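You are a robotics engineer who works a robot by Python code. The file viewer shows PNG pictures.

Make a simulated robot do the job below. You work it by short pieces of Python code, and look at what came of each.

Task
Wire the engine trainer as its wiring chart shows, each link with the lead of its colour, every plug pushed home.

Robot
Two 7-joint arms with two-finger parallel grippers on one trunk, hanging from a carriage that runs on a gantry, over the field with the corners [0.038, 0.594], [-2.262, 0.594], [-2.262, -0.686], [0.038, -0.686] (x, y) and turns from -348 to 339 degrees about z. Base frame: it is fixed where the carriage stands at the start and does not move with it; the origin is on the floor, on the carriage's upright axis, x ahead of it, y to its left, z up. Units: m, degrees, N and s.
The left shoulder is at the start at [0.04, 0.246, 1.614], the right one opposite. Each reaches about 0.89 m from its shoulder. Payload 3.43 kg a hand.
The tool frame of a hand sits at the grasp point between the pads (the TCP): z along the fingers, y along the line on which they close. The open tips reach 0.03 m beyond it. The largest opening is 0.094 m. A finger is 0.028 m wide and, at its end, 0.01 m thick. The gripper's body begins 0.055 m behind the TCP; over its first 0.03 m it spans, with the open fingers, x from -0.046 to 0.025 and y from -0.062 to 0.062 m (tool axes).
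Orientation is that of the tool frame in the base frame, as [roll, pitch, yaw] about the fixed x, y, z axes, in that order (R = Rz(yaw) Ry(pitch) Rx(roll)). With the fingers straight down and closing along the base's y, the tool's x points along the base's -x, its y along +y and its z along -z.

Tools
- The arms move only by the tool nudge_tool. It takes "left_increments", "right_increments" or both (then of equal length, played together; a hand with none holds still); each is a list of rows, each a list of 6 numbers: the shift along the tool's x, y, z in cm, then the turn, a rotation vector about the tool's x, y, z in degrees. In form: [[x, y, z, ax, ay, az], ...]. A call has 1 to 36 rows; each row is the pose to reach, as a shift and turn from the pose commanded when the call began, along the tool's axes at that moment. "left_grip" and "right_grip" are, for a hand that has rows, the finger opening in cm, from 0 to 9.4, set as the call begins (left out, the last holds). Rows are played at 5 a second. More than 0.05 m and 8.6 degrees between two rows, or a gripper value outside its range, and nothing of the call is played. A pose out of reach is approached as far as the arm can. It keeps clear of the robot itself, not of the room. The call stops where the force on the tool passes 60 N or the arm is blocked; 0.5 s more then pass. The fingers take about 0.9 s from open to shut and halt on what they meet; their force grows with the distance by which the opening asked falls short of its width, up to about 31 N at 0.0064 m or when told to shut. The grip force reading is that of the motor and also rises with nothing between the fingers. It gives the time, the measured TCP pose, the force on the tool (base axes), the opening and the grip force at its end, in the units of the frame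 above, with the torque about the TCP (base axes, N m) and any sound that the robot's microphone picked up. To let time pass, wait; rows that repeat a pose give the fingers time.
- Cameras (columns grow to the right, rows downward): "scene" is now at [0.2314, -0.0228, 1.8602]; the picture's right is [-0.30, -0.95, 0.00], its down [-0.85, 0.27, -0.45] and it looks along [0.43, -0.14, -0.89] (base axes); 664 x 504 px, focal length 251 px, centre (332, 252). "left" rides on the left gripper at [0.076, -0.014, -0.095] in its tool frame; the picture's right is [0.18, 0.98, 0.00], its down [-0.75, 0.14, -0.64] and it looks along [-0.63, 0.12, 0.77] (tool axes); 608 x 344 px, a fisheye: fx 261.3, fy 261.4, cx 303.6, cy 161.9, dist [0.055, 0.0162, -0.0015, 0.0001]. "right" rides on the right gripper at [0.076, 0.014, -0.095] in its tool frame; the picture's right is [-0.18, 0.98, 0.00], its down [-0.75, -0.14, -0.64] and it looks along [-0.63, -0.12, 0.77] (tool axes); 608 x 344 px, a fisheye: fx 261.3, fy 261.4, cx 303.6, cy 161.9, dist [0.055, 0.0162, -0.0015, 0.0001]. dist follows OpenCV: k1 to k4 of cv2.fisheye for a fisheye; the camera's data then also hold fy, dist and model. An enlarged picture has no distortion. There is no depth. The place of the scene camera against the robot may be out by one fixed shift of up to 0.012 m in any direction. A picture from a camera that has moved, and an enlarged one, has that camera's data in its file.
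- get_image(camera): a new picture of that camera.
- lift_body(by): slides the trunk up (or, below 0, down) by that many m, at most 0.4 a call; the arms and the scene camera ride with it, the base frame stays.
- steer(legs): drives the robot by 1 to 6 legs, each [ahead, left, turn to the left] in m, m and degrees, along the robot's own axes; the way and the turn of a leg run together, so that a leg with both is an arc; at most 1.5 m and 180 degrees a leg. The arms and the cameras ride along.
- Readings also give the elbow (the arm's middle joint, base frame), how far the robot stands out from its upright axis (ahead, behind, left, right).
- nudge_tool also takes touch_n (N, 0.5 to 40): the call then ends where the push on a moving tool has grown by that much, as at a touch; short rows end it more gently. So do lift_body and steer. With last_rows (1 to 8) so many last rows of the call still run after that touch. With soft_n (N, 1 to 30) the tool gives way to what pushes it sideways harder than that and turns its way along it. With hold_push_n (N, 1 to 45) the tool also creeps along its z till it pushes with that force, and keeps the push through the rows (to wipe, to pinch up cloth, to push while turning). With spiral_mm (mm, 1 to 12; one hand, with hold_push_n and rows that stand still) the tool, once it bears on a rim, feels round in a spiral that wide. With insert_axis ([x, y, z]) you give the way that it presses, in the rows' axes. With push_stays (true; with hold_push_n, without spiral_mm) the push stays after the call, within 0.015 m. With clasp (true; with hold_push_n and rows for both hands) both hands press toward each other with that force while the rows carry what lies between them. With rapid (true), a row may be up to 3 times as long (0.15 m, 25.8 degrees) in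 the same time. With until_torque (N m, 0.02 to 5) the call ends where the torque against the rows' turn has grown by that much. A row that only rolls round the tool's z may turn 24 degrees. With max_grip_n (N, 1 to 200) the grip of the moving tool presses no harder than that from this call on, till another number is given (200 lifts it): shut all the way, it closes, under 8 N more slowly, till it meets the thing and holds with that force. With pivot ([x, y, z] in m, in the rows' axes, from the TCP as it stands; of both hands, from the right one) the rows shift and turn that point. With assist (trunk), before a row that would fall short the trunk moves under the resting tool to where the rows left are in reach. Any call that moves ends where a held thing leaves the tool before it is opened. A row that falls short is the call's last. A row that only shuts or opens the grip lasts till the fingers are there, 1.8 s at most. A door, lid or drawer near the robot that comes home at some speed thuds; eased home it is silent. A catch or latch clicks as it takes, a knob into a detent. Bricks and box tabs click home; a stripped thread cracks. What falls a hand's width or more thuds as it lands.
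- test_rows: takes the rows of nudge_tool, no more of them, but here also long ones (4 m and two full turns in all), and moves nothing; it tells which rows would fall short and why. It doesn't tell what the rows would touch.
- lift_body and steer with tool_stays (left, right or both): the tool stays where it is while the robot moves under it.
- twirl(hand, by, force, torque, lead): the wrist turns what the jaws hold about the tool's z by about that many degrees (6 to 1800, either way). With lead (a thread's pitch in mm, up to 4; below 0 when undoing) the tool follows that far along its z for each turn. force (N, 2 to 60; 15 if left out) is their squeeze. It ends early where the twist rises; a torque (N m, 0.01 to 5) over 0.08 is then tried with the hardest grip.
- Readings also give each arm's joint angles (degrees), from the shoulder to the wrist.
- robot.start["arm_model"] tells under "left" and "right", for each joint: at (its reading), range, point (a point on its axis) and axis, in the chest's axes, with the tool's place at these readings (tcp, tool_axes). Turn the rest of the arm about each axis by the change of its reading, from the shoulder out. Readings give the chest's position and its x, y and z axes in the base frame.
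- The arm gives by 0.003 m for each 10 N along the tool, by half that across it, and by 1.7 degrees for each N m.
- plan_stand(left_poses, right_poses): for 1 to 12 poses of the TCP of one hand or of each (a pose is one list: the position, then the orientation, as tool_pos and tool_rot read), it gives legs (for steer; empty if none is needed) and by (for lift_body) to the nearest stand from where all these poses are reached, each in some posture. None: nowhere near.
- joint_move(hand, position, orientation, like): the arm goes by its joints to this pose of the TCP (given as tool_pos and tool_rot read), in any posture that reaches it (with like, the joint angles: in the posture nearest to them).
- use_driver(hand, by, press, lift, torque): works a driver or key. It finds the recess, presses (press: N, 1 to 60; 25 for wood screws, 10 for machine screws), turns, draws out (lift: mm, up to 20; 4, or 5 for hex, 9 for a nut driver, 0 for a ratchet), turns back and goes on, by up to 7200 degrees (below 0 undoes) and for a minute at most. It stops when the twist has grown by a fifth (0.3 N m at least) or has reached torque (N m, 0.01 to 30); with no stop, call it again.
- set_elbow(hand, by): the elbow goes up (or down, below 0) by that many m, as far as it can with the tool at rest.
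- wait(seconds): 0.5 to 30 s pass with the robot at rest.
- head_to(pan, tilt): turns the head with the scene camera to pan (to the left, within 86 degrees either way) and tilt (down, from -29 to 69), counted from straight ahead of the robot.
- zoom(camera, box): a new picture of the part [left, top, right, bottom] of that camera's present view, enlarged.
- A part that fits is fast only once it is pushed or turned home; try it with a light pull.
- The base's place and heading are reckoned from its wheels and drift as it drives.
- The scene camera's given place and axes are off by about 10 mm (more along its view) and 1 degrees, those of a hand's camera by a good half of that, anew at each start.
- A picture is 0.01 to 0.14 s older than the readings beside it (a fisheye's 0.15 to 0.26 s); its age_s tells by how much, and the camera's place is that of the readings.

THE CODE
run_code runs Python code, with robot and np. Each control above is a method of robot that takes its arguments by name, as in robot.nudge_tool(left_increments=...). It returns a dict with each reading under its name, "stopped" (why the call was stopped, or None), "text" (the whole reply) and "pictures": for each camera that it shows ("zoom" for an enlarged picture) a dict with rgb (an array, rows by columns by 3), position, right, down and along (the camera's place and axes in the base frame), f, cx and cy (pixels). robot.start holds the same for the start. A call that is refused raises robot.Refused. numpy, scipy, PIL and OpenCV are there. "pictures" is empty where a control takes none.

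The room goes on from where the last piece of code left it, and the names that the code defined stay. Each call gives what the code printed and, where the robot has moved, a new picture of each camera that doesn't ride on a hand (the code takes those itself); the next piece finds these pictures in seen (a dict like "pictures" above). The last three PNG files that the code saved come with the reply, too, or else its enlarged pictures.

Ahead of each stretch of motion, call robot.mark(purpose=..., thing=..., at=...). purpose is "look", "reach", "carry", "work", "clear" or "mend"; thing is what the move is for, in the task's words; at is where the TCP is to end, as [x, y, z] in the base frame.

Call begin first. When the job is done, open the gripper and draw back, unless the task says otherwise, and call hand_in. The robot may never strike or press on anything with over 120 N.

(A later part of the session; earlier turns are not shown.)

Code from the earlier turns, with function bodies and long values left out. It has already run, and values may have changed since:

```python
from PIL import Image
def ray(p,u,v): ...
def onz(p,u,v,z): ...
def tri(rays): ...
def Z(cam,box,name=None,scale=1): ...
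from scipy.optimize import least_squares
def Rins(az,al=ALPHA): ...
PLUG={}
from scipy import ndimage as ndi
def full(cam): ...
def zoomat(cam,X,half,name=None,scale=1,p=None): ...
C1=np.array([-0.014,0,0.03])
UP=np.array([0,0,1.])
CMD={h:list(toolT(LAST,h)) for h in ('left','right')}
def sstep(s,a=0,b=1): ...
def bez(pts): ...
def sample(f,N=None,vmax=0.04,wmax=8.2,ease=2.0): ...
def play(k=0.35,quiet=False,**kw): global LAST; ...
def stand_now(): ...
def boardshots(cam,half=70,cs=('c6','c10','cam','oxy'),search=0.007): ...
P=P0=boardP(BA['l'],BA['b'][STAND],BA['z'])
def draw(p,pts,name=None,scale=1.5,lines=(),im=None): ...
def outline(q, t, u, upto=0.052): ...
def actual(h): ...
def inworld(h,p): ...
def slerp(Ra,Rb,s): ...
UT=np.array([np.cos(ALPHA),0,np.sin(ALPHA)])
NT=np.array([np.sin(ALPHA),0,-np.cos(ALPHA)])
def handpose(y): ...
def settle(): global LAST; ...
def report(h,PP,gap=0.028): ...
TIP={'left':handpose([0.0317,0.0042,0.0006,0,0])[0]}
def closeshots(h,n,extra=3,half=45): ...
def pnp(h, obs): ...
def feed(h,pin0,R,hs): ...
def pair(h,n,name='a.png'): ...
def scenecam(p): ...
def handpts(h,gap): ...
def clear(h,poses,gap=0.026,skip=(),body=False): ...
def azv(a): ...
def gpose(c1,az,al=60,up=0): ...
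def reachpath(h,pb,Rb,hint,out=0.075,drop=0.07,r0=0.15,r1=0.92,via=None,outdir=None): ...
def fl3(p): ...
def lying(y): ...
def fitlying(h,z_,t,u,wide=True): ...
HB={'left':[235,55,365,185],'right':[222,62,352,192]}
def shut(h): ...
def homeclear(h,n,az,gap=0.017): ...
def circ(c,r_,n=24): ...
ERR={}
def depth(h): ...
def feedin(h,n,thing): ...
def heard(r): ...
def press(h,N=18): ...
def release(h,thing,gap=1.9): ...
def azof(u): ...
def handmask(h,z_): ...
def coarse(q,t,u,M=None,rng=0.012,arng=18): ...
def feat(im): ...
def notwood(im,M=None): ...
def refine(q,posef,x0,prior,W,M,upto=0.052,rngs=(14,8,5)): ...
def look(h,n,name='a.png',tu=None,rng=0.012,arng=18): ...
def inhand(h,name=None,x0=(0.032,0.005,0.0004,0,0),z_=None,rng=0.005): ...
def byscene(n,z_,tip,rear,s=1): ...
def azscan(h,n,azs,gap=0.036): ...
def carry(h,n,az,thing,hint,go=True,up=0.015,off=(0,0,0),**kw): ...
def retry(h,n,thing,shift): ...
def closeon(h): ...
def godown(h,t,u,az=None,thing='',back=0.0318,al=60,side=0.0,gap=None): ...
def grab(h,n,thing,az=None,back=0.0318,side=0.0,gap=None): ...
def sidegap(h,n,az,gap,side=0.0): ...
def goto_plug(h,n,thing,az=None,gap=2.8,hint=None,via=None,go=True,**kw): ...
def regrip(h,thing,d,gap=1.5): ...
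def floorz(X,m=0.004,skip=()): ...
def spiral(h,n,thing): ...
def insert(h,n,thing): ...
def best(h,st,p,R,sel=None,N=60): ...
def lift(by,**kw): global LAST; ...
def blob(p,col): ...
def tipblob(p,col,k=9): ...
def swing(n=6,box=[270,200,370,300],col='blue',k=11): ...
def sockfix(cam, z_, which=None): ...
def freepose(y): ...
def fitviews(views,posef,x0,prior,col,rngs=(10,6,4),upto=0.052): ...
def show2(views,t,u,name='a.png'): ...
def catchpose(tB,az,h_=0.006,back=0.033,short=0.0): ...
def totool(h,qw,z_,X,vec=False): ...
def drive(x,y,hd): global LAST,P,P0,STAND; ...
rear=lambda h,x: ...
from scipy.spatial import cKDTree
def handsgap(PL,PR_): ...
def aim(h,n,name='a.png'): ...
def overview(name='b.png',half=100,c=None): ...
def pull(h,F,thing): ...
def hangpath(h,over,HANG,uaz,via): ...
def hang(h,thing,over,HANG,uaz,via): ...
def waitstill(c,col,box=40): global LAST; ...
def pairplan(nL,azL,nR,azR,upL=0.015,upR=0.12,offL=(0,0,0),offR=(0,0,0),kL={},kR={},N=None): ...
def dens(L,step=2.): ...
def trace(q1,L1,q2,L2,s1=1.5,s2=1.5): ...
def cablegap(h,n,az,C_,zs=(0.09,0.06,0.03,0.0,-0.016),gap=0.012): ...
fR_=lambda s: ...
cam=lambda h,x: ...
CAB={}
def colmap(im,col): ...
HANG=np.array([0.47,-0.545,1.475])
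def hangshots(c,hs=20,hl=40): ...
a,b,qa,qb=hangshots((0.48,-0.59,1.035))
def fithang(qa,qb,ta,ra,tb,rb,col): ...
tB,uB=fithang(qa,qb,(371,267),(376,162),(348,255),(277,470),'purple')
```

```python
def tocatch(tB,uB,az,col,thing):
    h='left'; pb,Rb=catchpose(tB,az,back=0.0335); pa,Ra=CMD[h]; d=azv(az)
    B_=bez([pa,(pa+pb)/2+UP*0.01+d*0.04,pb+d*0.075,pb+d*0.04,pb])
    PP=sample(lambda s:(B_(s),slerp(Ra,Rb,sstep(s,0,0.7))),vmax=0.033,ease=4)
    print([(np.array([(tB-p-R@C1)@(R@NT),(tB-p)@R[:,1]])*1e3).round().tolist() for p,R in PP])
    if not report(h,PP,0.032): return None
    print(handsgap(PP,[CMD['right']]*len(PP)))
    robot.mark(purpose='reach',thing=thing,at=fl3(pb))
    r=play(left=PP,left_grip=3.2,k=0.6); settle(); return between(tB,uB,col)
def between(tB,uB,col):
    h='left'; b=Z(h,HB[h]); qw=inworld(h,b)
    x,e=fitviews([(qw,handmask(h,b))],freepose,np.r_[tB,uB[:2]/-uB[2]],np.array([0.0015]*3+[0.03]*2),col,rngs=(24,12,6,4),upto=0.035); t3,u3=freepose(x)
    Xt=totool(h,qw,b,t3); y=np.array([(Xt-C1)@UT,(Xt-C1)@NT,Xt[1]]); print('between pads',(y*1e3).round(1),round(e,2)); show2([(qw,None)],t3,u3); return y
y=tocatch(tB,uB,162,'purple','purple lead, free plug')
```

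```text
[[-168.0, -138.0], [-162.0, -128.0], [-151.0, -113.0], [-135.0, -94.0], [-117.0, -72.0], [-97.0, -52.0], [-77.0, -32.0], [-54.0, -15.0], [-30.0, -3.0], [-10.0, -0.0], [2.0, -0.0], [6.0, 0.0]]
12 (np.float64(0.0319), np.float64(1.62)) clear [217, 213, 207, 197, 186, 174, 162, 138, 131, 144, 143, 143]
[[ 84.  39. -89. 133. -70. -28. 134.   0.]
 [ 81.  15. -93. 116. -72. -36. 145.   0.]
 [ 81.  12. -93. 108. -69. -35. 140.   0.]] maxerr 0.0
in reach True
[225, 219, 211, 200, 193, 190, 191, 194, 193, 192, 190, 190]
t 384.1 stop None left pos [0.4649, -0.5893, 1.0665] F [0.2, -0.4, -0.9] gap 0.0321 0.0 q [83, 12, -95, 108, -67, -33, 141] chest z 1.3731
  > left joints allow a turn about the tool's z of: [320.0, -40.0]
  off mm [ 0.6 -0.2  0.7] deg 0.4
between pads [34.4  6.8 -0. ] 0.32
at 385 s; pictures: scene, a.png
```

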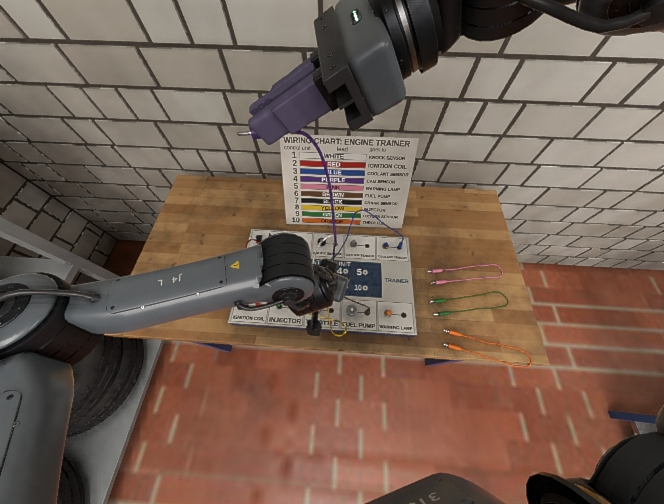

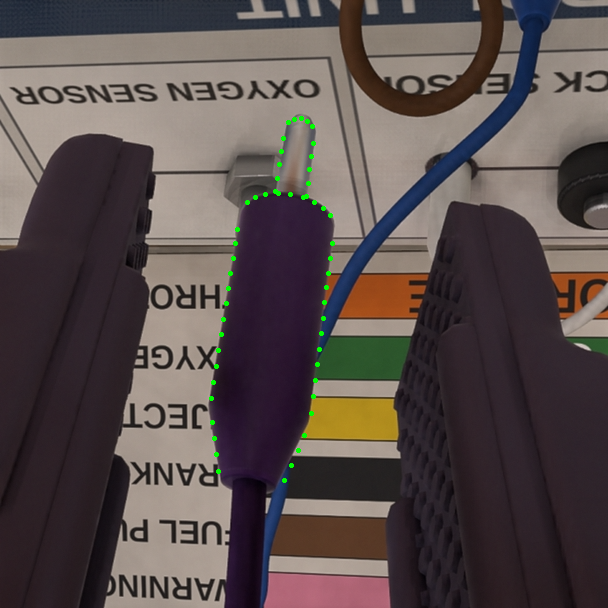

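```python
def catchclose(y,thing):
    h='left'; robot.mark(purpose='reach',thing=thing,at=fl3(CMD[h][0]))
    r=play(left=[tuple(CMD[h])]*3,left_grip=0,k=0.5,quiet=True); print(r['left_finger_gap'],r['left_grasp_force'],r['left_wrist_force'])
    inhand(h,'b.png',x0=(y[0],y[1],-0.0002,0,0),rng=0.002); return 0.009<r['left_finger_gap']<0.0108
print(catchclose(y,'purple lead, free plug'))
PL,PR_,o=pairplan('c4',190,'cam',275,upR=0.22,kL=dict(lift=0.0,drop=0.15),kR=dict(lift=-0.10,drop=0.12,r1=0.95))
print(np.array([p+R@TIP['left'] for p,R in PL])[::3].round(3).tolist())
CC_=np.concatenate(list(CAB.values())); T=cKDTree(CC_); H=np.r_[handpts('left',0.012),[TIP['left']-UT*s for s in np.arange(0,0.05,0.005)]]
print([int(1e3*T.query(H@R.T+p)[0].min()) for p,R in PL])
```

```text
0.0101 31.2 [-0.2, 0.0, -0.9]
in hand [35.1  6.8  0.4] score 1.83
True
roll -24 184 N 26
26 (np.float64(0.0087), np.float64(2.04)) clear [144, 145, 147, 148, 149, 150, 149, 148, 147, 144, 140, 135, 128, 121, 113, 105, 97, 88, 79, 71, 62, 53, 46, 40, 37, 36]
[[  84.    1.  -94.   96.  -74.  -34.  155.    0.]
 [  79.   -9.  -99.   78.  -71.  -38.  161.    0.]
 [  74.  -11. -104.   72.  -63.  -39.  157.    0.]] maxerr 0.0
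in reach True
26 (np.float64(0.0216), np.float64(8.08)) clear [544, 509, 491, 471, 458, 446, 442, 424, 421, 407, 389, 378, 367, 357, 350, 335, 361, 350, 339, 327, 315, 301, 286, 267, 246, 238]
[[116.  48. -95. 109. -43.  28. -25.   0.]
 [107.  36. -95.  89. -56.  25.  30.   0.]
 [ 95.  26. -95.  70. -61.  19.  67.   0.]] maxerr 0.0
in reach True
rears [381, 362, 346, 332, 321, 311, 303, 297, 292, 289, 287, 286, 287, 289, 291, 292, 294, 296, 297, 298, 298, 297, 294, 286, 273, 268]
hands [180, 163, 149, 137, 126, 118, 111, 107, 105, 104, 104, 100, 98, 99, 103, 107, 112, 119, 126, 130, 132, 134, 136, 135, 132, 129]
both True
[[0.485, -0.596, 1.013], [0.495, -0.6, 1.016], [0.511, -0.607, 1.018], [0.527, -0.614, 1.012], [0.543, -0.62, 0.996], [0.553, -0.625, 0.973], [0.558, -0.627, 0.948], [0.561, -0.628, 0.922], [0.561, -0.628, 0.906]]
[54, 55, 56, 58, 59, 59, 58, 56, 54, 51, 49, 46, 43, 41, 39, 35, 29, 24, 21, 21, 16, 14, 15, 16, 16, 16]
at 386 s; pictures: scene, b.png
```

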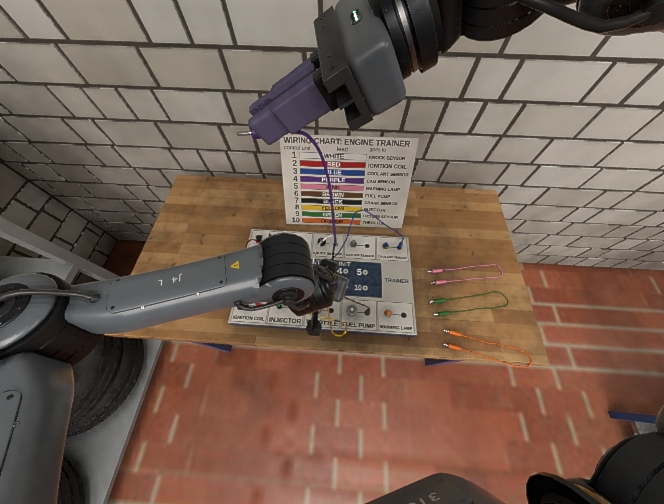

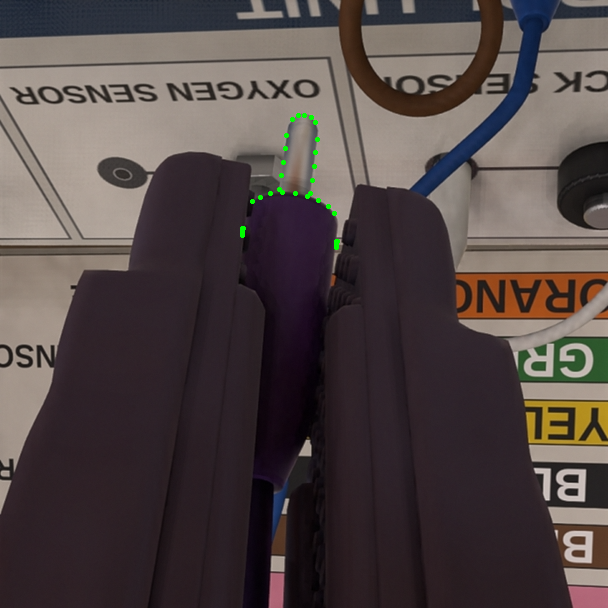

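```python
robot.mark(purpose='carry',thing='purple lead to socket 4 and cam sensor',at=fl3(PL[-1][0]))
r=play(left=PL,right=PR_); settle(); print(aim('left','c4'))
```

```text
t 391.4 stop None left pos [0.5411, -0.6305, 0.9592] F [-0.1, -0.4, -0.4] gap 0.0101 31.0 q [70, -9, -98, 72, -64, -44, 151] chest z 1.3743
  > left joints allow a turn about the tool's z of: [350.0, -150.0]
  > right joints allow a turn about the tool's z of: [120.0, -270.0]
  off mm [-0.1  1.5  0.7] deg 0.17
t 391.4 stop None right pos [0.6607, -0.5072, 1.1605] F [-0.4, 0.5, 0.0] gap 0.0099 31.6 q [95, 25, -96, 69, -61, 19, 66] chest z 1.3743
  > left joints allow a turn about the tool's z of: [350.0, -150.0]
  > right joints allow a turn about the tool's z of: [120.0, -270.0]
  off mm [ 1.7 -0.7  0.3] deg 0.26
in hand [35.   6.8 -0. ] score 1.63
seen ['c4', 'c5', 'oxy'] pose fix [-0.2 -0.3  0.4] [-0.01  0.06 -0.04] 0.18 tip-socket [-0.2 -0.1 15.8]
True
at 392 s; pictures: scene, a.png
```

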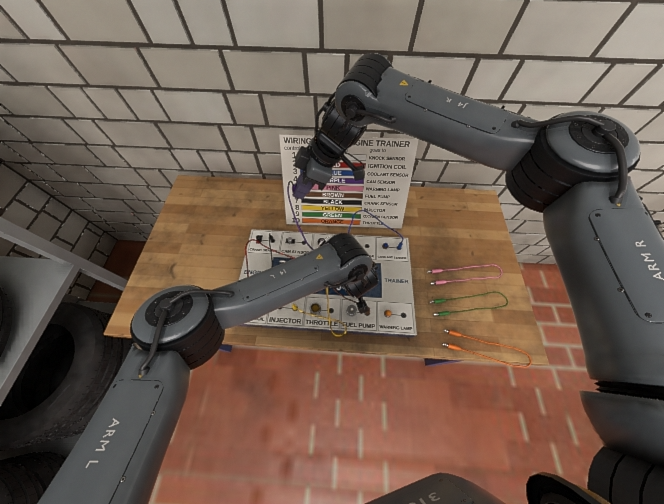

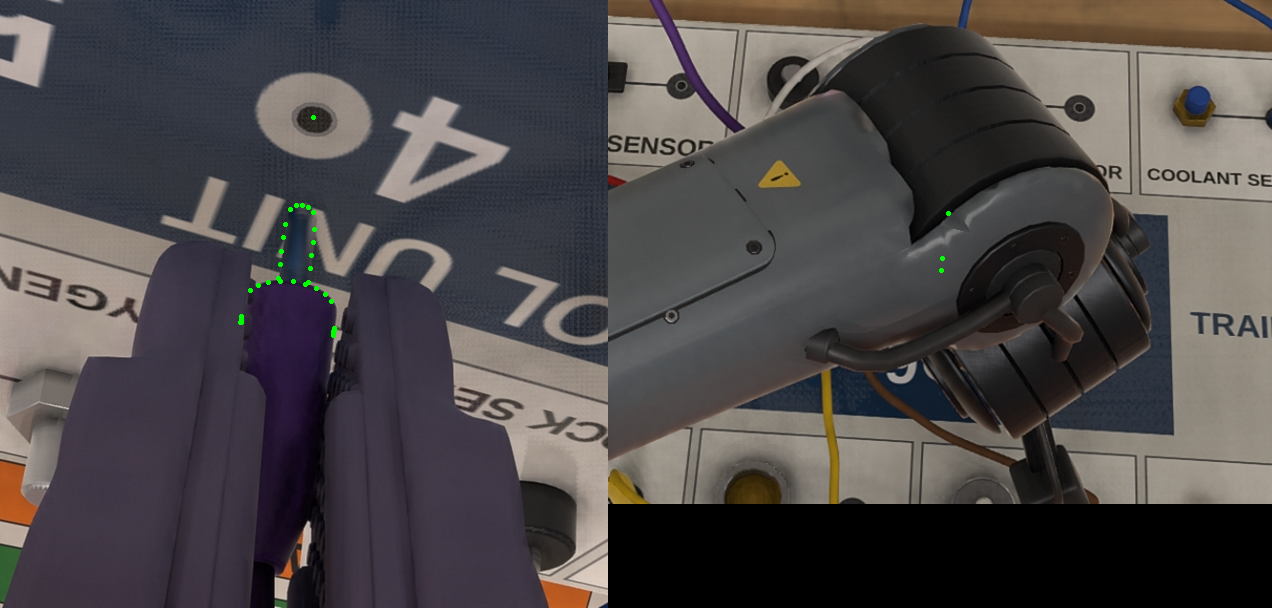

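```python
print(insert('left','c4','purple plug, socket 4'))
```

```text
fed 7.6 stop False F [0.9, 0.8, 1.9]
pressed 16.5 F [-3.5, 2.8, 18.6] ['heard: snap'] None
pulled: depth 16.4 F [6.4, -0.3, -3.9] []
True
at 396 s; pictures: scene, a.png
```

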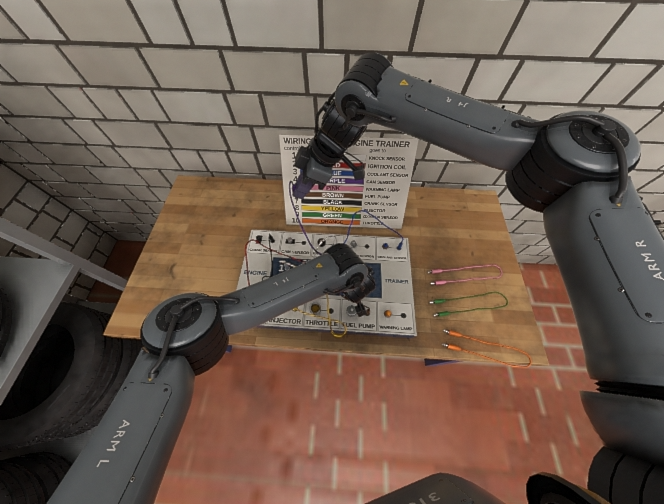

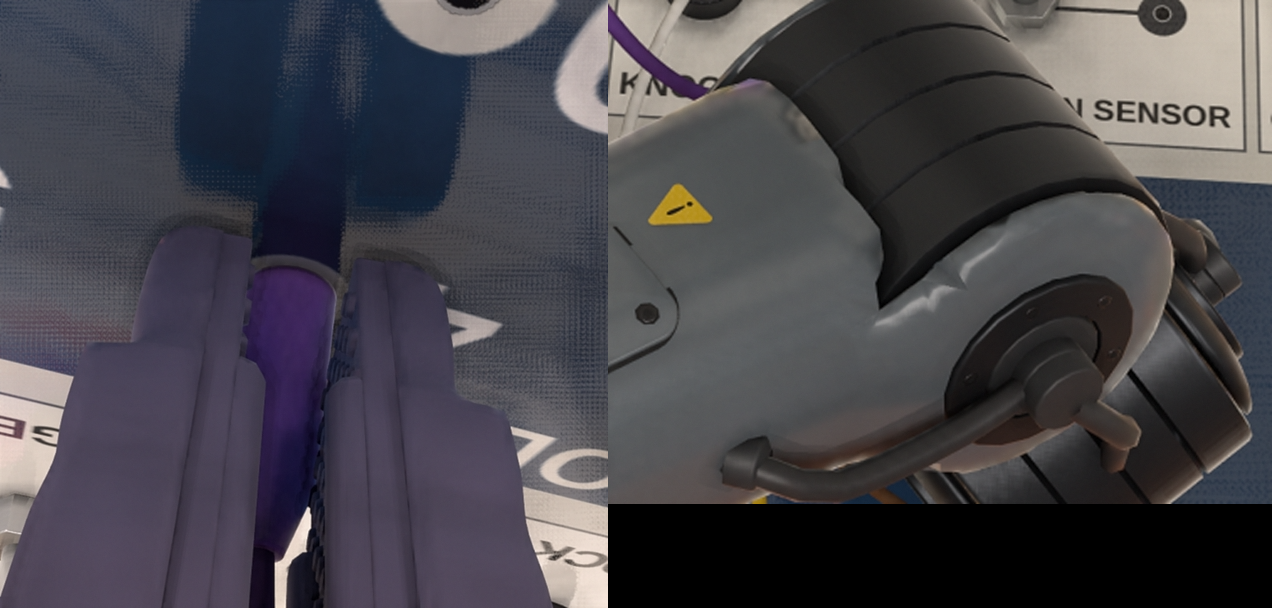

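```python
WAITL=(np.array([0.355,-0.44,1.13]),Rins(158))
def swapdown(n,az,thingL,thingR,via=(),outdir=None,out=0.09,WL=None,N=None,go=True,gap=1.8,lvia=None):
    WL=WL or WAITL
    fL_,ph=reachpath('left',*WL,0,out=out,drop=0.0,r0=0.25,r1=1.0,outdir=outdir,via=lvia)
    pa,Ra=CMD['right']; ta=pa+Ra@TIP['right']; tg=P[n]+UP*0.015; Rb=Rins(az)
    B_=bez([ta]+[tg+np.array(v) for v in via]+[tg]); fR_=lambda s:(B_(s)-Rb@TIP['right'],slerp(Ra,Rb,sstep(s,0,0.6)))
    N=N or max(len(sample(fL_)),len(sample(fR_,vmax=0.025,ease=3))); PL,PR_=sample(fL_,N),sample(fR_,N,vmax=0.025,ease=4)
    o=report('left',PL,0.018)&report('right',PR_,0.012); print(handsgap(PL,PR_))
    if not(o and go): return
    release('left',thingL,gap)
    robot.mark(purpose='carry',thing=thingR,at=fl3(PR_[-1][0]))
    r=play(left=PL,right=PR_); settle(); print(aim('right',n)); overview('b.png',80,c=P[n]+[-0.04,0,0.03])
swapdown('cam',268,'purple plug, socket 4','purple lead to cam sensor',via=[(0,0,0.08)],outdir=(-0.45,-0.08,0.89),out=0.11)
```

```text
12 (np.float64(0.0368), np.float64(4.33)) clear [-18, 37, 70, 101, 126, 147, 149, 163, 157, 199, 213, 215]
[[ 80.   1. -94.  99. -82. -40. 170.   2.]
 [ 86.  28. -90. 130. -79. -31. 155.   0.]
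 [ 85.  47. -86. 139. -72. -24. 134.   0.]] maxerr 1.8
in reach True
12 (np.float64(0.0256), np.float64(1.94)) clear [235, 225, 209, 187, 161, 135, 110, 84, 62, 46, 36, 33]
[[  88.   26.  -96.   71.  -55.   12.   69.    0.]
 [  78.   23.  -99.   64.  -46.    9.   66.    0.]
 [  76.   21. -100.   61.  -43.    9.   65.    0.]] maxerr 0.0
in reach True
[140, 139, 130, 114, 111, 121, 132, 151, 176, 205, 229, 235]
released 0.0186 [-0.8, -0.2, 0.6] []
t 400.8 stop None left pos [0.354, -0.4426, 1.1345] F [0.0, 0.6, -0.3] gap 0.0186 0.1 q [98, 45, -100, 140, -64, -22, 138] chest z 1.3781
  > left joints allow a turn about the tool's z of: [310.0, -30.0]
  > right joints allow a turn about the tool's z of: [210.0, -270.0]
  off mm [-1.  -2.6  4.5] deg 1.1
t 400.8 stop None right pos [0.6549, -0.507, 0.9549] F [0.8, 0.3, -0.2] gap 0.0099 31.9 q [75, 21, -99, 60, -44, 9, 63] chest z 1.3781
  > left joints allow a turn about the tool's z of: [310.0, -30.0]
  > right joints allow a turn about the tool's z of: [210.0, -270.0]
  off mm [-1.3 -0.4 -0.3] deg 0.14
in hand [31.9  4.5 -0.2] score 1.72
seen [] pose fix [0. 0. 0.] [0. 0. 0.] 9 tip-socket [-0.4 -0.1 14.9]
False
at 401 s; pictures: scene, a.png, b.png
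```

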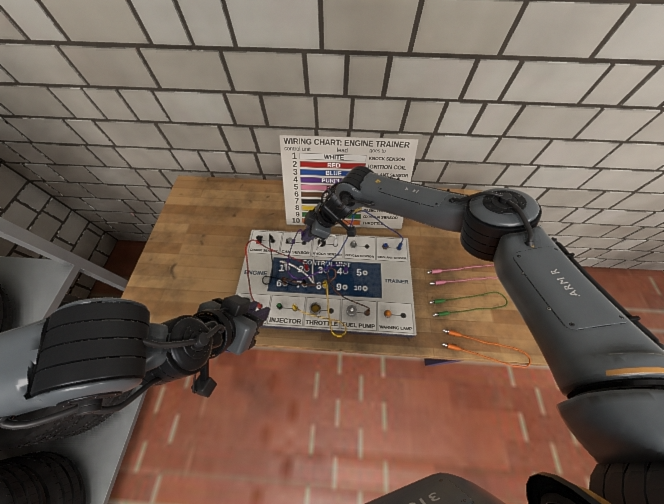

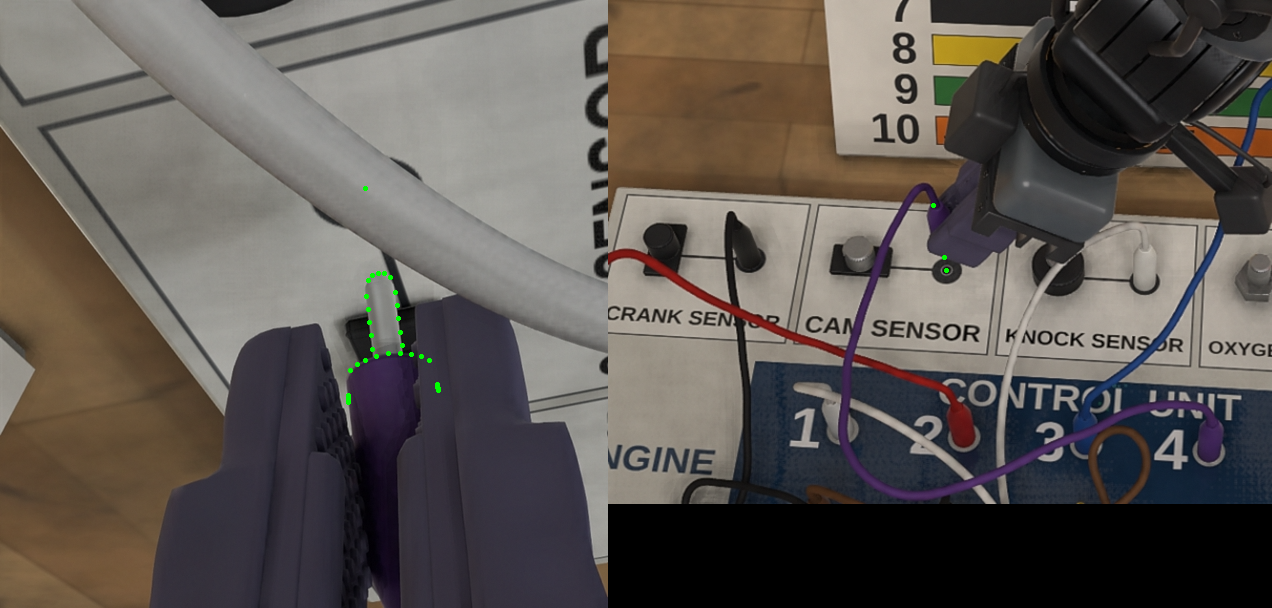

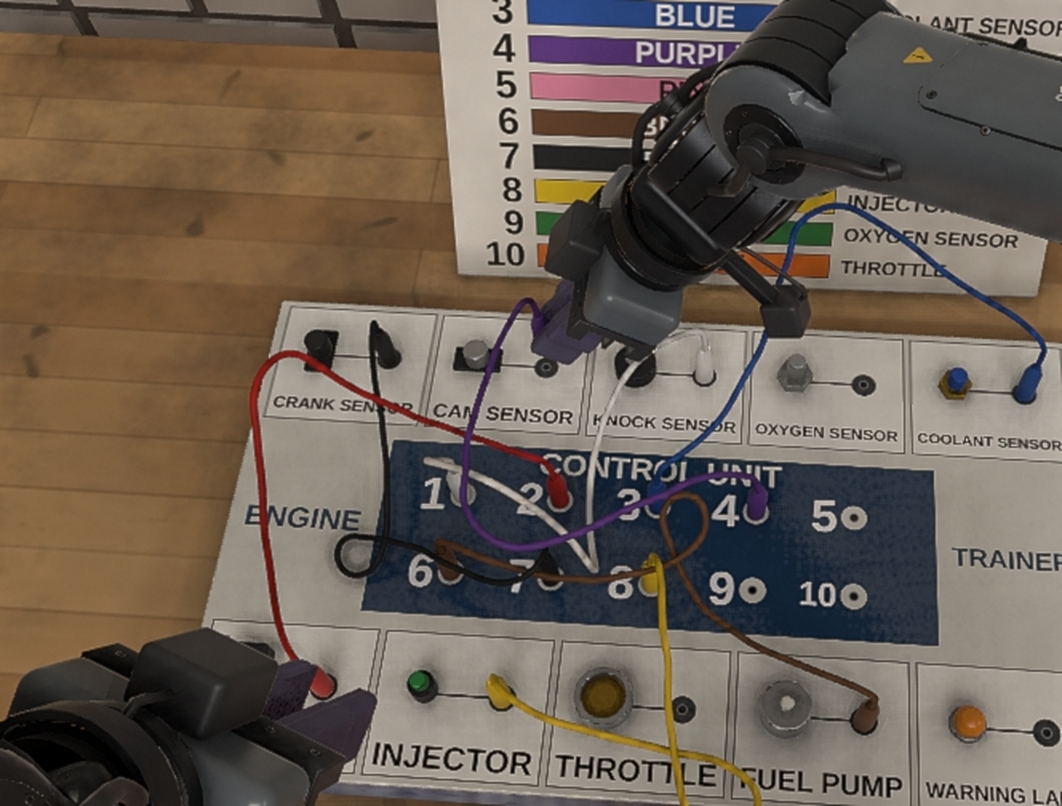

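```python
h='right'; z_=Z(h,[270,55,330,115]); q=inworld(h,z_)
th=np.arange(0,6.283,0.12); ring=lambda c,r:[c+r*np.array([np.cos(t),np.sin(t),0]) for t in th]
I1=draw(q,ring(P['cam'],0.0075),scale=1)
pL=full('left'); zl=zoomat('left',P['cam']+UP*0.015,22,p=pL); ql=inworld('left',zl); pw,Rw=actual(h); tip=pw+Rw@TIP[h]
I2=draw(ql,[P['cam'],tip],scale=1)
im=Image.new('RGB',(1216,608)); im.paste(I1,(0,0)); im.paste(I2,(608,0)); im.save('a.png')
```

```text
at 401 s; pictures: a.png
```

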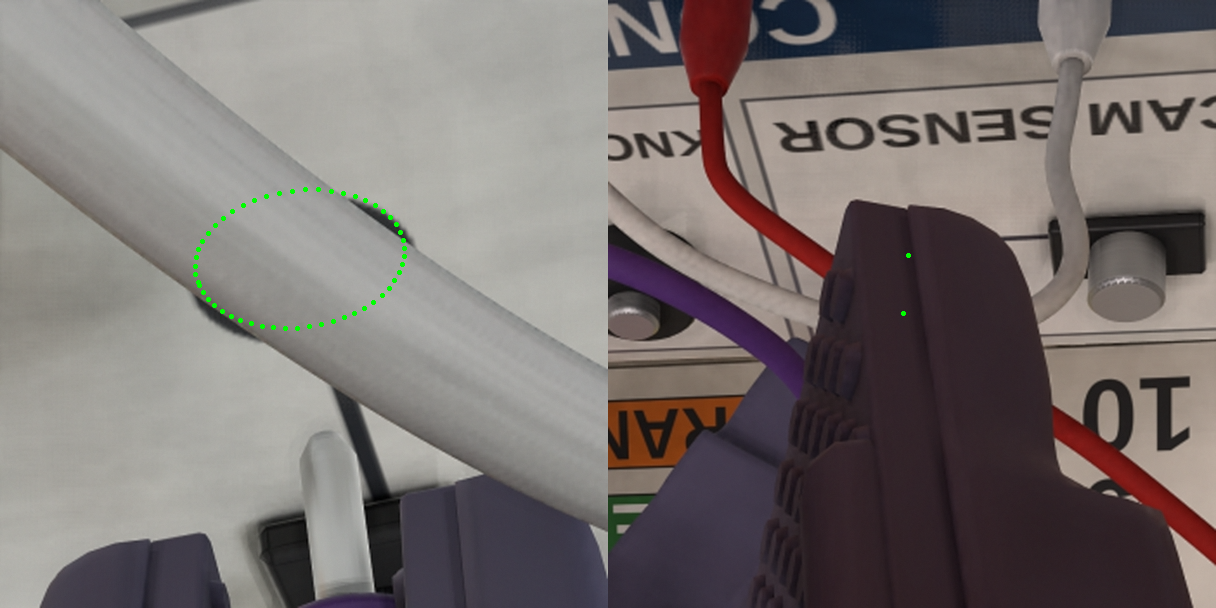

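```python
zb=P['cam'][2]
E=np.array([onz(q,u,v,zb) for u,v in [(352,199),(375,205),(396,219),(413,244),(195,299),(205,314),(230,329),(262,339)]])[:,:2]-P['cam'][:2]
Lx=np.array([onz(q,u,v,zb) for u,v in [(337,388),(358,440),(380,495)]])[:,:2]-P['cam'][:2]
print((E*1e3).round(1).tolist(),(Lx*1e3).round(1).tolist())
s_=least_squares(lambda x:np.r_[np.linalg.norm(E-x[:2],axis=1)-x[2],(Lx[:,0]-x[0]),(x[2]-0.0085)*0.5]*1e3,[0,0,0.0085]); print((s_.x*1e3).round(2),np.abs(s_.fun).max().round(2))
print(ERR['right'])
```

```text
[[-4.9, -5.3], [-6.3, -4.1], [-7.4, -2.2], [-8.1, 0.8], [8.2, 1.4], [8.0, 3.3], [6.7, 5.6], [4.7, 7.6]] [[0.6, 15.6], [0.4, 23.0], [0.2, 31.6]]
[0.26 0.79 8.12] 0.34
[-3.55942093e-04 -5.14330986e-05  1.48783795e-02]
at 401 s; pictures: none, as the robot has not moved
```

```python
ERR['right']=ERR['right']-np.r_[s_.x[:2],0]
print(insert('right','cam','purple plug, cam sensor socket')); overview('b.png',50,c=P['cam']+[0,-0.08,0.05])
```

```text
fed 7.1 stop False F [-2.4, -0.8, 1.5]
pressed 16.6 F [-8.0, -5.0, 20.9] ['heard: snap'] None
pulled: depth 16.4 F [-0.2, 2.3, -6.0] []
True
at 406 s; pictures: scene, a.png, b.png
```

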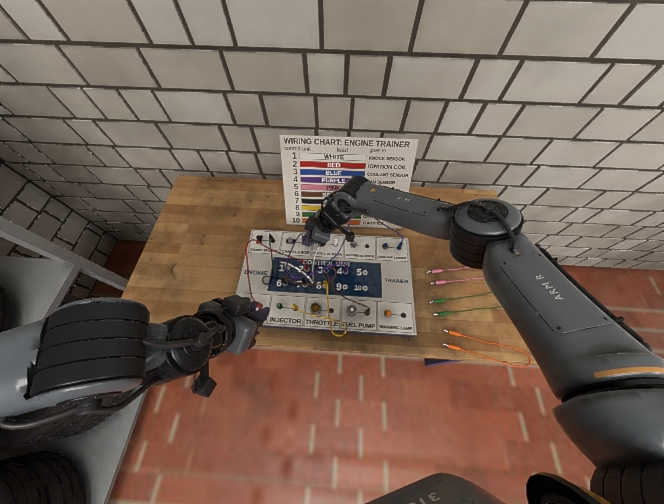

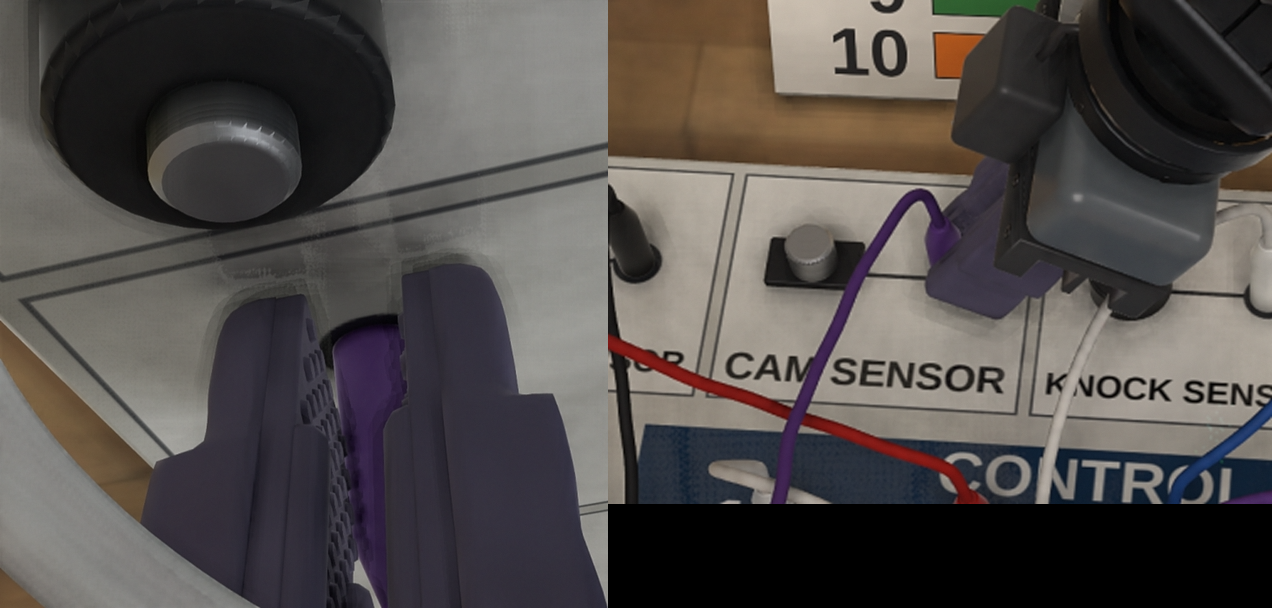

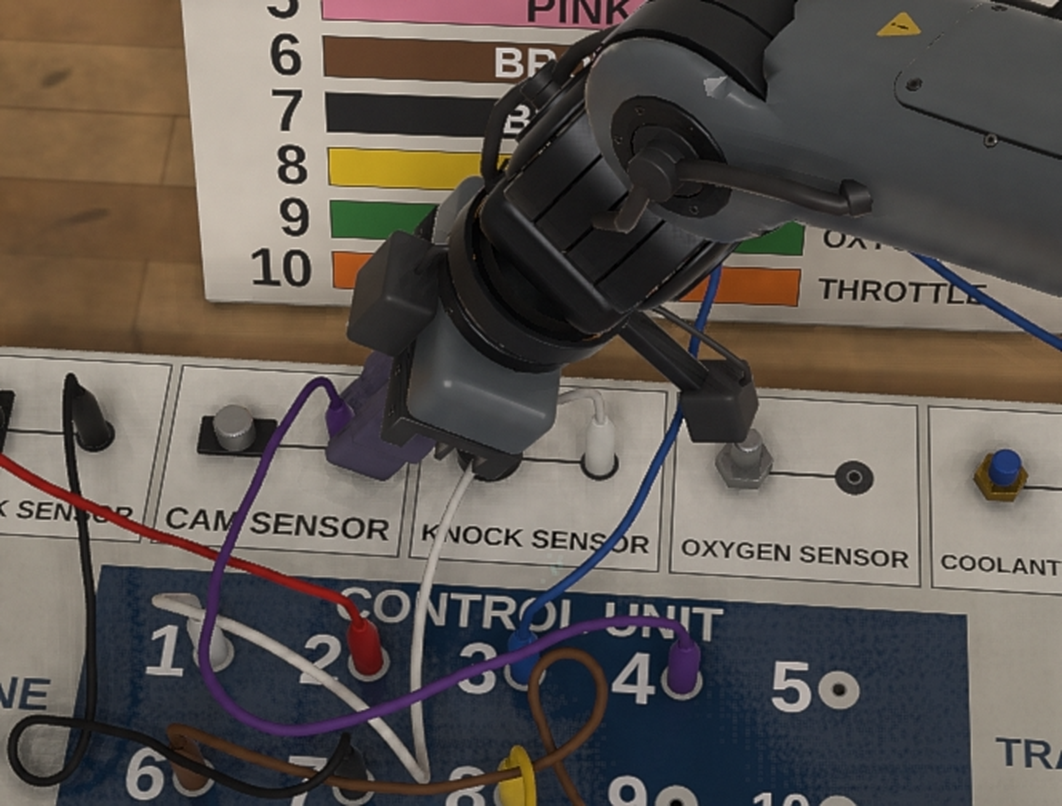

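```python
for n in ('green1','green2','pink1','pink2','orange1','orange2'): PLUG[n]=(PLUG[n][0]+np.array([-0.004,0.004,0]),PLUG[n][1])
kw=dict(hint=-170,via=[(0.60,-0.64,1.20),(0.50,-0.93,1.12)],outdir=(0,-0.28,0.96),out=0.12)
t,u=PLUG['green2']; pb,Rb=gpose(t-0.036*u+0.004*u,azof(u),60,0.045)
f,ph=reachpath('right',pb,Rb,**kw); PP=sample(f)
print([(np.round(x[0]+x[1]@[0,0,0.03],2).tolist(),np.round(cam('right',x),2).tolist()) for x in PP[::2]])
if report('right',PP):
    release('right','purple plug, cam sensor socket',1.8)
    goto_plug('right','green2','green lead',**kw); overview('b.png',100)
```

```text
[([0.66, -0.49, 0.91], [0.64, -0.62, 0.98]), ([0.65, -0.51, 0.97], [0.64, -0.64, 1.04]), ([0.65, -0.54, 1.03], [0.65, -0.67, 1.09]), ([0.63, -0.57, 1.06], [0.66, -0.7, 1.12]), ([0.62, -0.61, 1.08], [0.67, -0.73, 1.14]), ([0.61, -0.64, 1.09], [0.67, -0.76, 1.16]), ([0.59, -0.68, 1.1], [0.67, -0.79, 1.17]), ([0.58, -0.72, 1.1], [0.66, -0.81, 1.18]), ([0.56, -0.76, 1.1], [0.65, -0.84, 1.18]), ([0.54, -0.8, 1.08], [0.63, -0.87, 1.18]), ([0.53, -0.84, 1.07], [0.6, -0.9, 1.17]), ([0.51, -0.87, 1.04], [0.58, -0.93, 1.16]), ([0.5, -0.9, 1.0], [0.55, -0.96, 1.13]), ([0.49, -0.92, 0.95], [0.52, -0.98, 1.07]), ([0.49, -0.92, 0.91], [0.52, -0.99, 1.04])]
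29 (np.float64(0.0394), np.float64(8.09)) clear [11, 39, 77, 93, 116, 130, 128, 136, 174, 181, 186, 190, 193, 194, 194, 192, 187, 181, 174, 165, 175, 183, 169, 154, 135, 113, 86, 56, 46]
[[  91.   55. -101.   99.  -45.   16.   18.    0.]
 [  93.   89. -112.  110.  -41.   35.  -83.    0.]
 [  69.   79. -128.   84.   -1.   56. -145.    0.]] maxerr 0.0
in reach True
released 0.0182 [0.8, 0.5, 0.5] []
roll -189
29 (np.float64(0.0394), np.float64(8.09)) clear [11, 40, 77, 94, 116, 131, 129, 134, 174, 181, 186, 190, 193, 194, 195, 192, 187, 181, 174, 165, 175, 183, 169, 154, 135, 113, 86, 56, 46]
[[  91.   55. -101.   99.  -45.   16.   18.    0.]
 [  93.   89. -112.  110.  -40.   35.  -83.    0.]
 [  69.   79. -128.   84.   -1.   56. -145.    0.]] maxerr 0.0
in reach True
t 413.9 stop None right pos [0.4954, -0.9455, 0.9252] F [0.6, 0.0, -0.1] gap 0.028 0.1 q [66, 81, -124, 86, -5, 56, -148] chest z 1.3778
  > right joints allow a turn about the tool's z of: [330.0, -30.0]
  off mm [-1.7 -0.3  2.9] deg 0.27
green2 [ 0.4877 -0.8942  0.855 ] az 101.4 moved [-0.7  0.8  2.3] score 0.92 fit 1.49 38
at 414 s; pictures: scene, a.png, b.png
```

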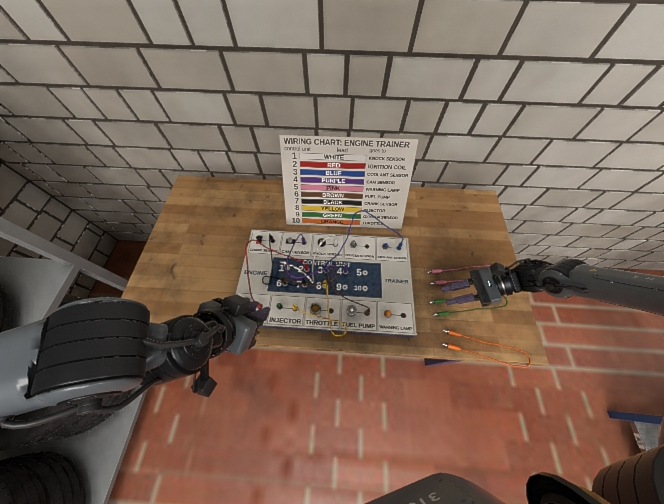

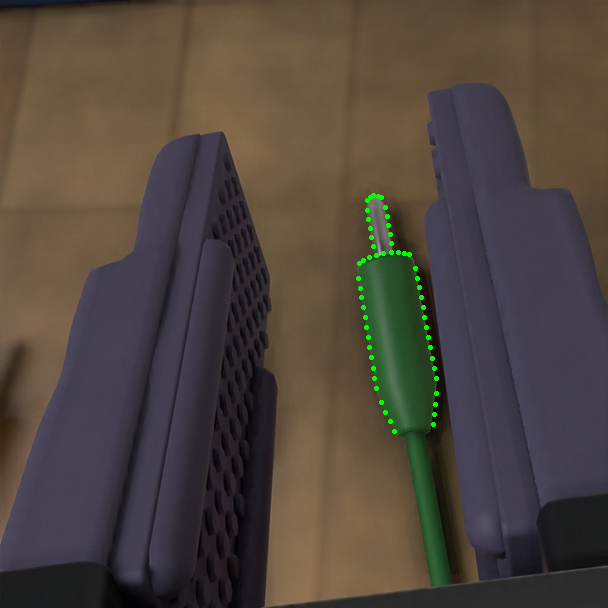

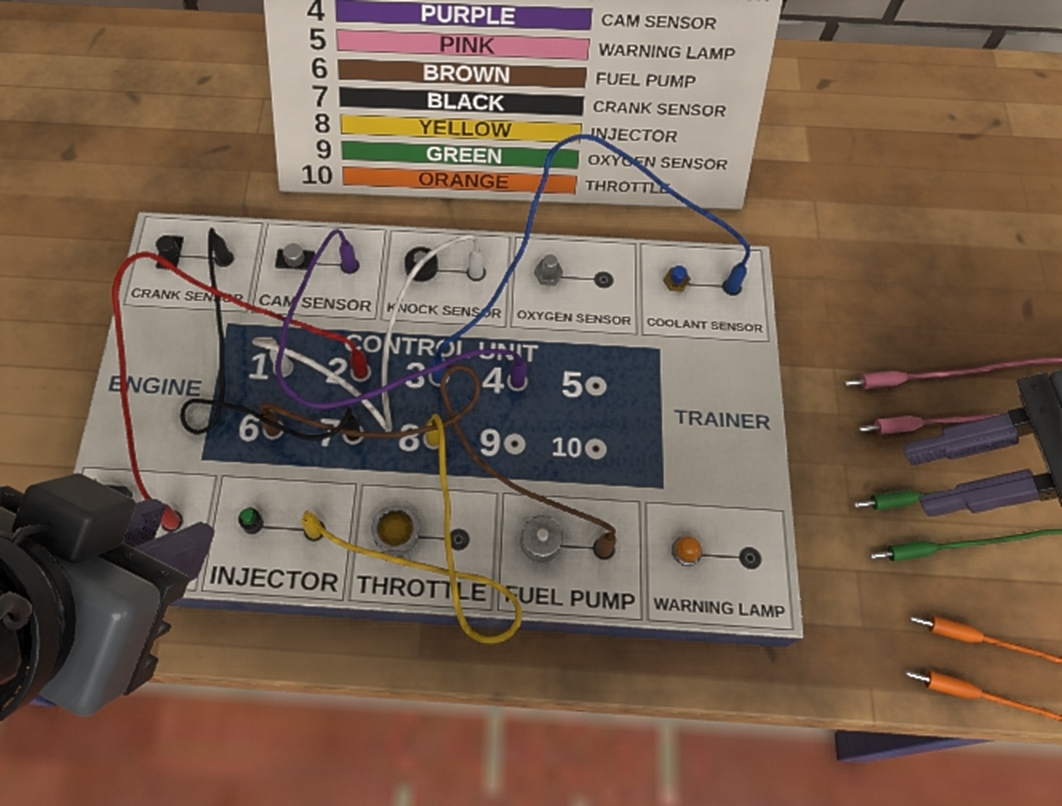

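```python
print(grab('right','green2','green lead, first plug'))
```

```text
body clear 14
corner z 0.8497 touched True [0.6, 0.0, -0.1]
gap 0.0098 30.5
in hand [31.8  4.5 -0.4] score 1.28
True
at 420 s; pictures: scene, b.png
```

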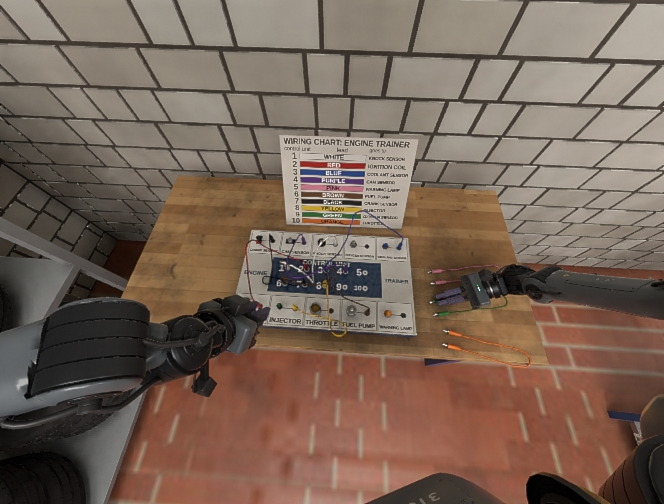

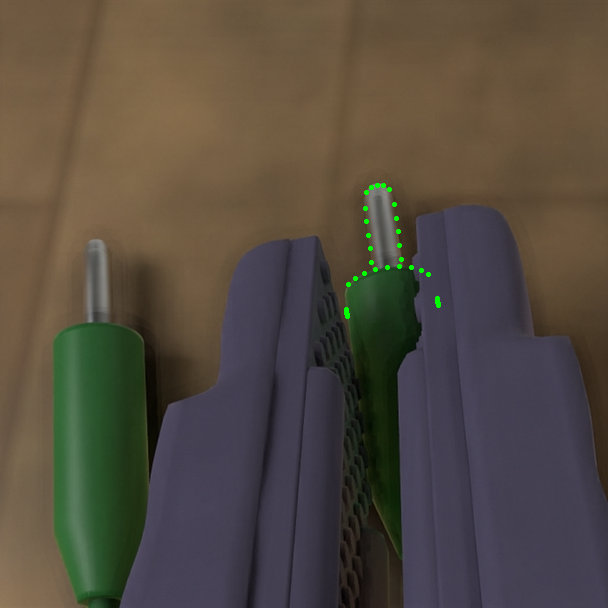

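```python
HANG=np.array([0.46,-0.565,1.475])
if hang('right','green lead',(0.455,-0.92),HANG,100,(0.45,-0.84)):
    a=waitstill(np.array([0.474,-0.615,1.03]),'green')
    overview('b.png',110,c=(0.55,-0.72,0.9))
    a,b,qa,qb=hangshots((0.474,-0.615,1.035))
```

```text
[[0.5, -0.94, 0.88], [0.5, -0.94, 0.92], [0.49, -0.94, 1.02], [0.49, -0.94, 1.14], [0.48, -0.93, 1.25], [0.47, -0.91, 1.37], [0.46, -0.86, 1.47], [0.46, -0.75, 1.49], [0.46, -0.64, 1.48], [0.46, -0.58, 1.48]]
30 (np.float64(0.0385), np.float64(0.21)) clear [4, 13, 27, 48, 75, 107, 146, 184, 222, 261, 299, 337, 375, 414, 452, 489, 526, 561, 549, 566, 567, 566, 527, 544, 554, 558, 561, 546, 545, 544]
[[  96.  105. -101.  111.  -63.   53. -153.    0.]
 [ 118.   85.  -69.  120.  -62.   58.  -91.    0.]
 [ 113.   55.  -74.  117.  -47.   30.  -75.    0.]] maxerr 0.0
in reach True
t 425.8 stop None right pos [0.4601, -0.5626, 1.4727] F [-0.2, 0.1, 0.0] gap 0.0098 31.1 q [97, 49, -52, 115, -63, 26, -80] chest z 1.3739
  > right joints allow a turn about the tool's z of: [250.0, -90.0]
  off mm [ 0.1  2.4 -2.3] deg 0.34
433.1 0; 
left {'oxy': [-1.5, -0.1], 'c5': [-1.5, 0.1], 'c8': [-1.6, 0.2], 'c9': [-1.6, 0.1], 'thr': [-1.7, 0.2]}
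scene {'c9': [1.7, -1.5], 'thr': [1.8, -1.5], 'oxy': [1.6, -1.6], 'c5': [1.7, -1.3], 'c10': [1.8, -1.3], 'warn': [1.5, -1.3]}
at 433 s; pictures: scene, b.png, a.png
```

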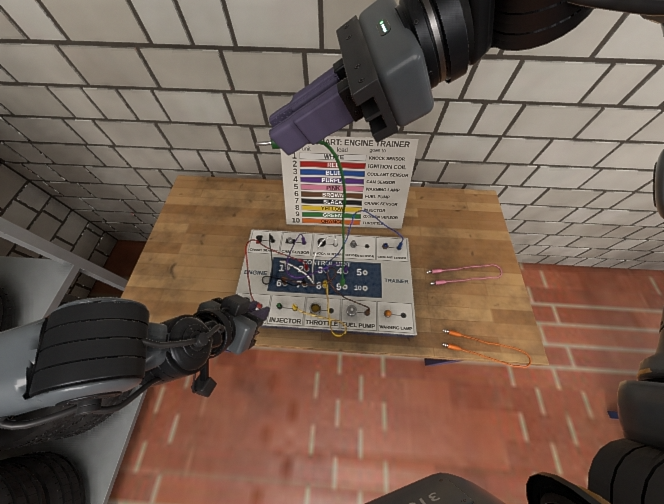

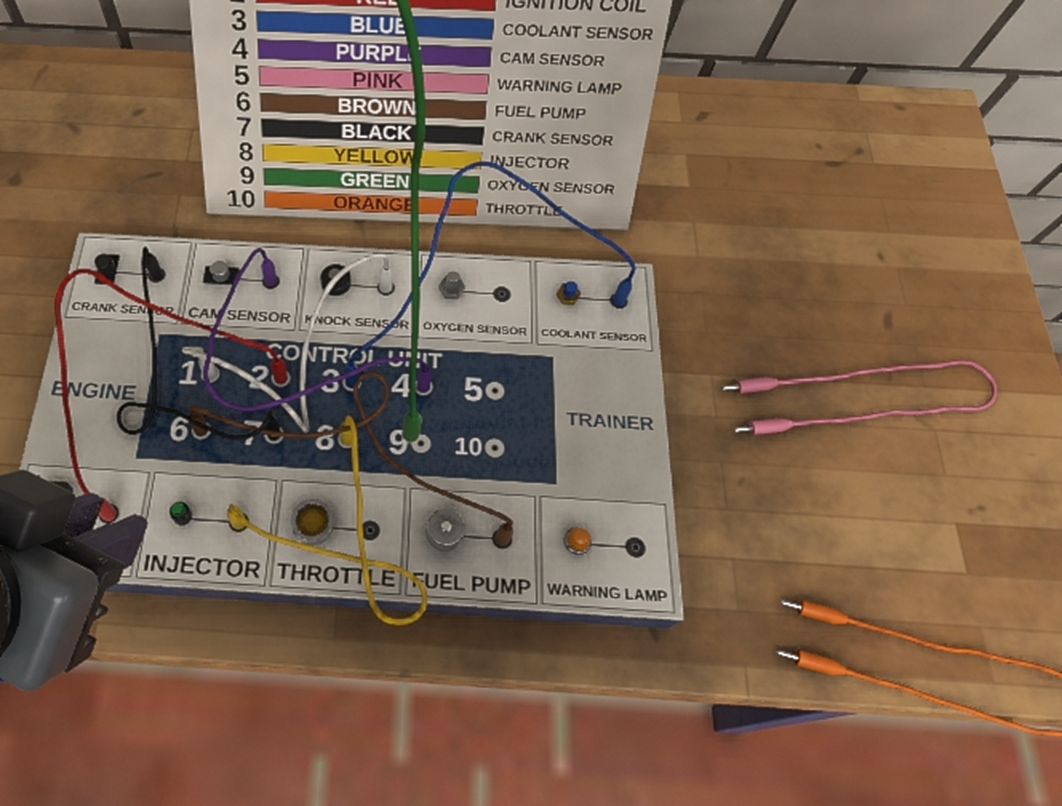

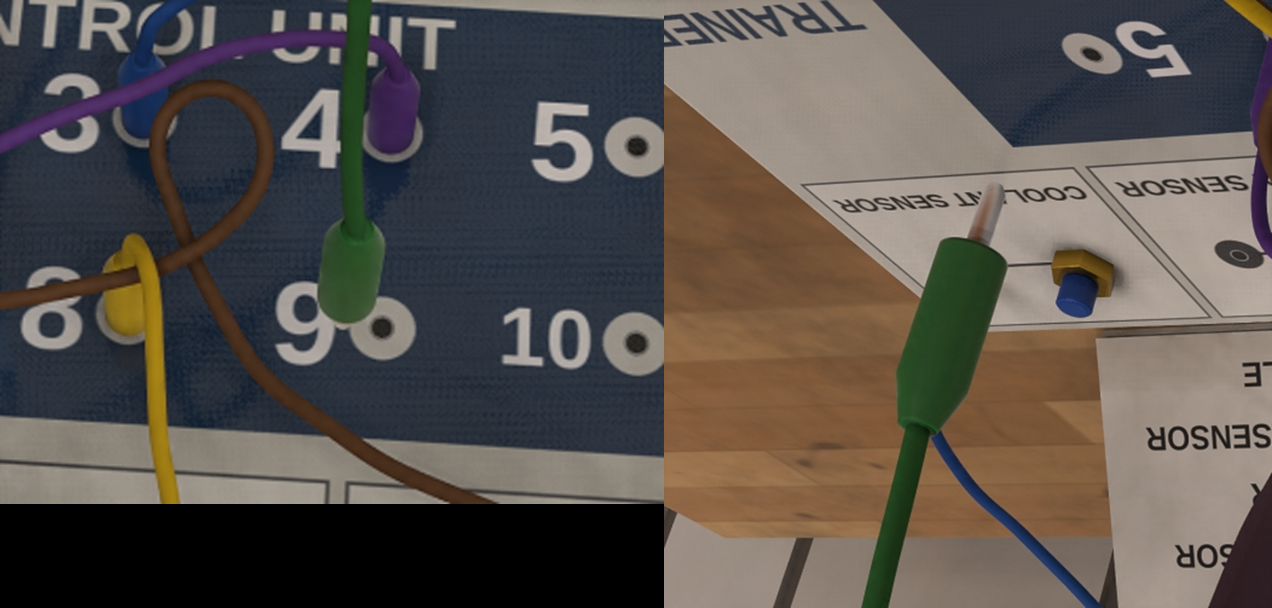

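```python
tB,uB=fithang(qa,qb,(343,327),(355,230),(333,184),(254,425),'green')
pL=full('left'); c=np.array([0.43,-0.60,0.94])
zL=zoomat('left',c,125,'b.png',1.5,p=pL); zS=zoomat('scene',c,48,'c.png',1.5)
qL,qS=sockfix('left',zL),sockfix('scene',zS); print(zL['rgb'].shape)
```

```text
[ 0.4663 -0.6164  1.0097] [0.0002 0.0002 0.0003 0.0003] 0.0513
[ 0.4671 -0.6167  1.0097] [-0.001  0.011 -1.   ] 0.5
(608, 608, 3)
at 433 s; pictures: a.png, b.png, c.png
```

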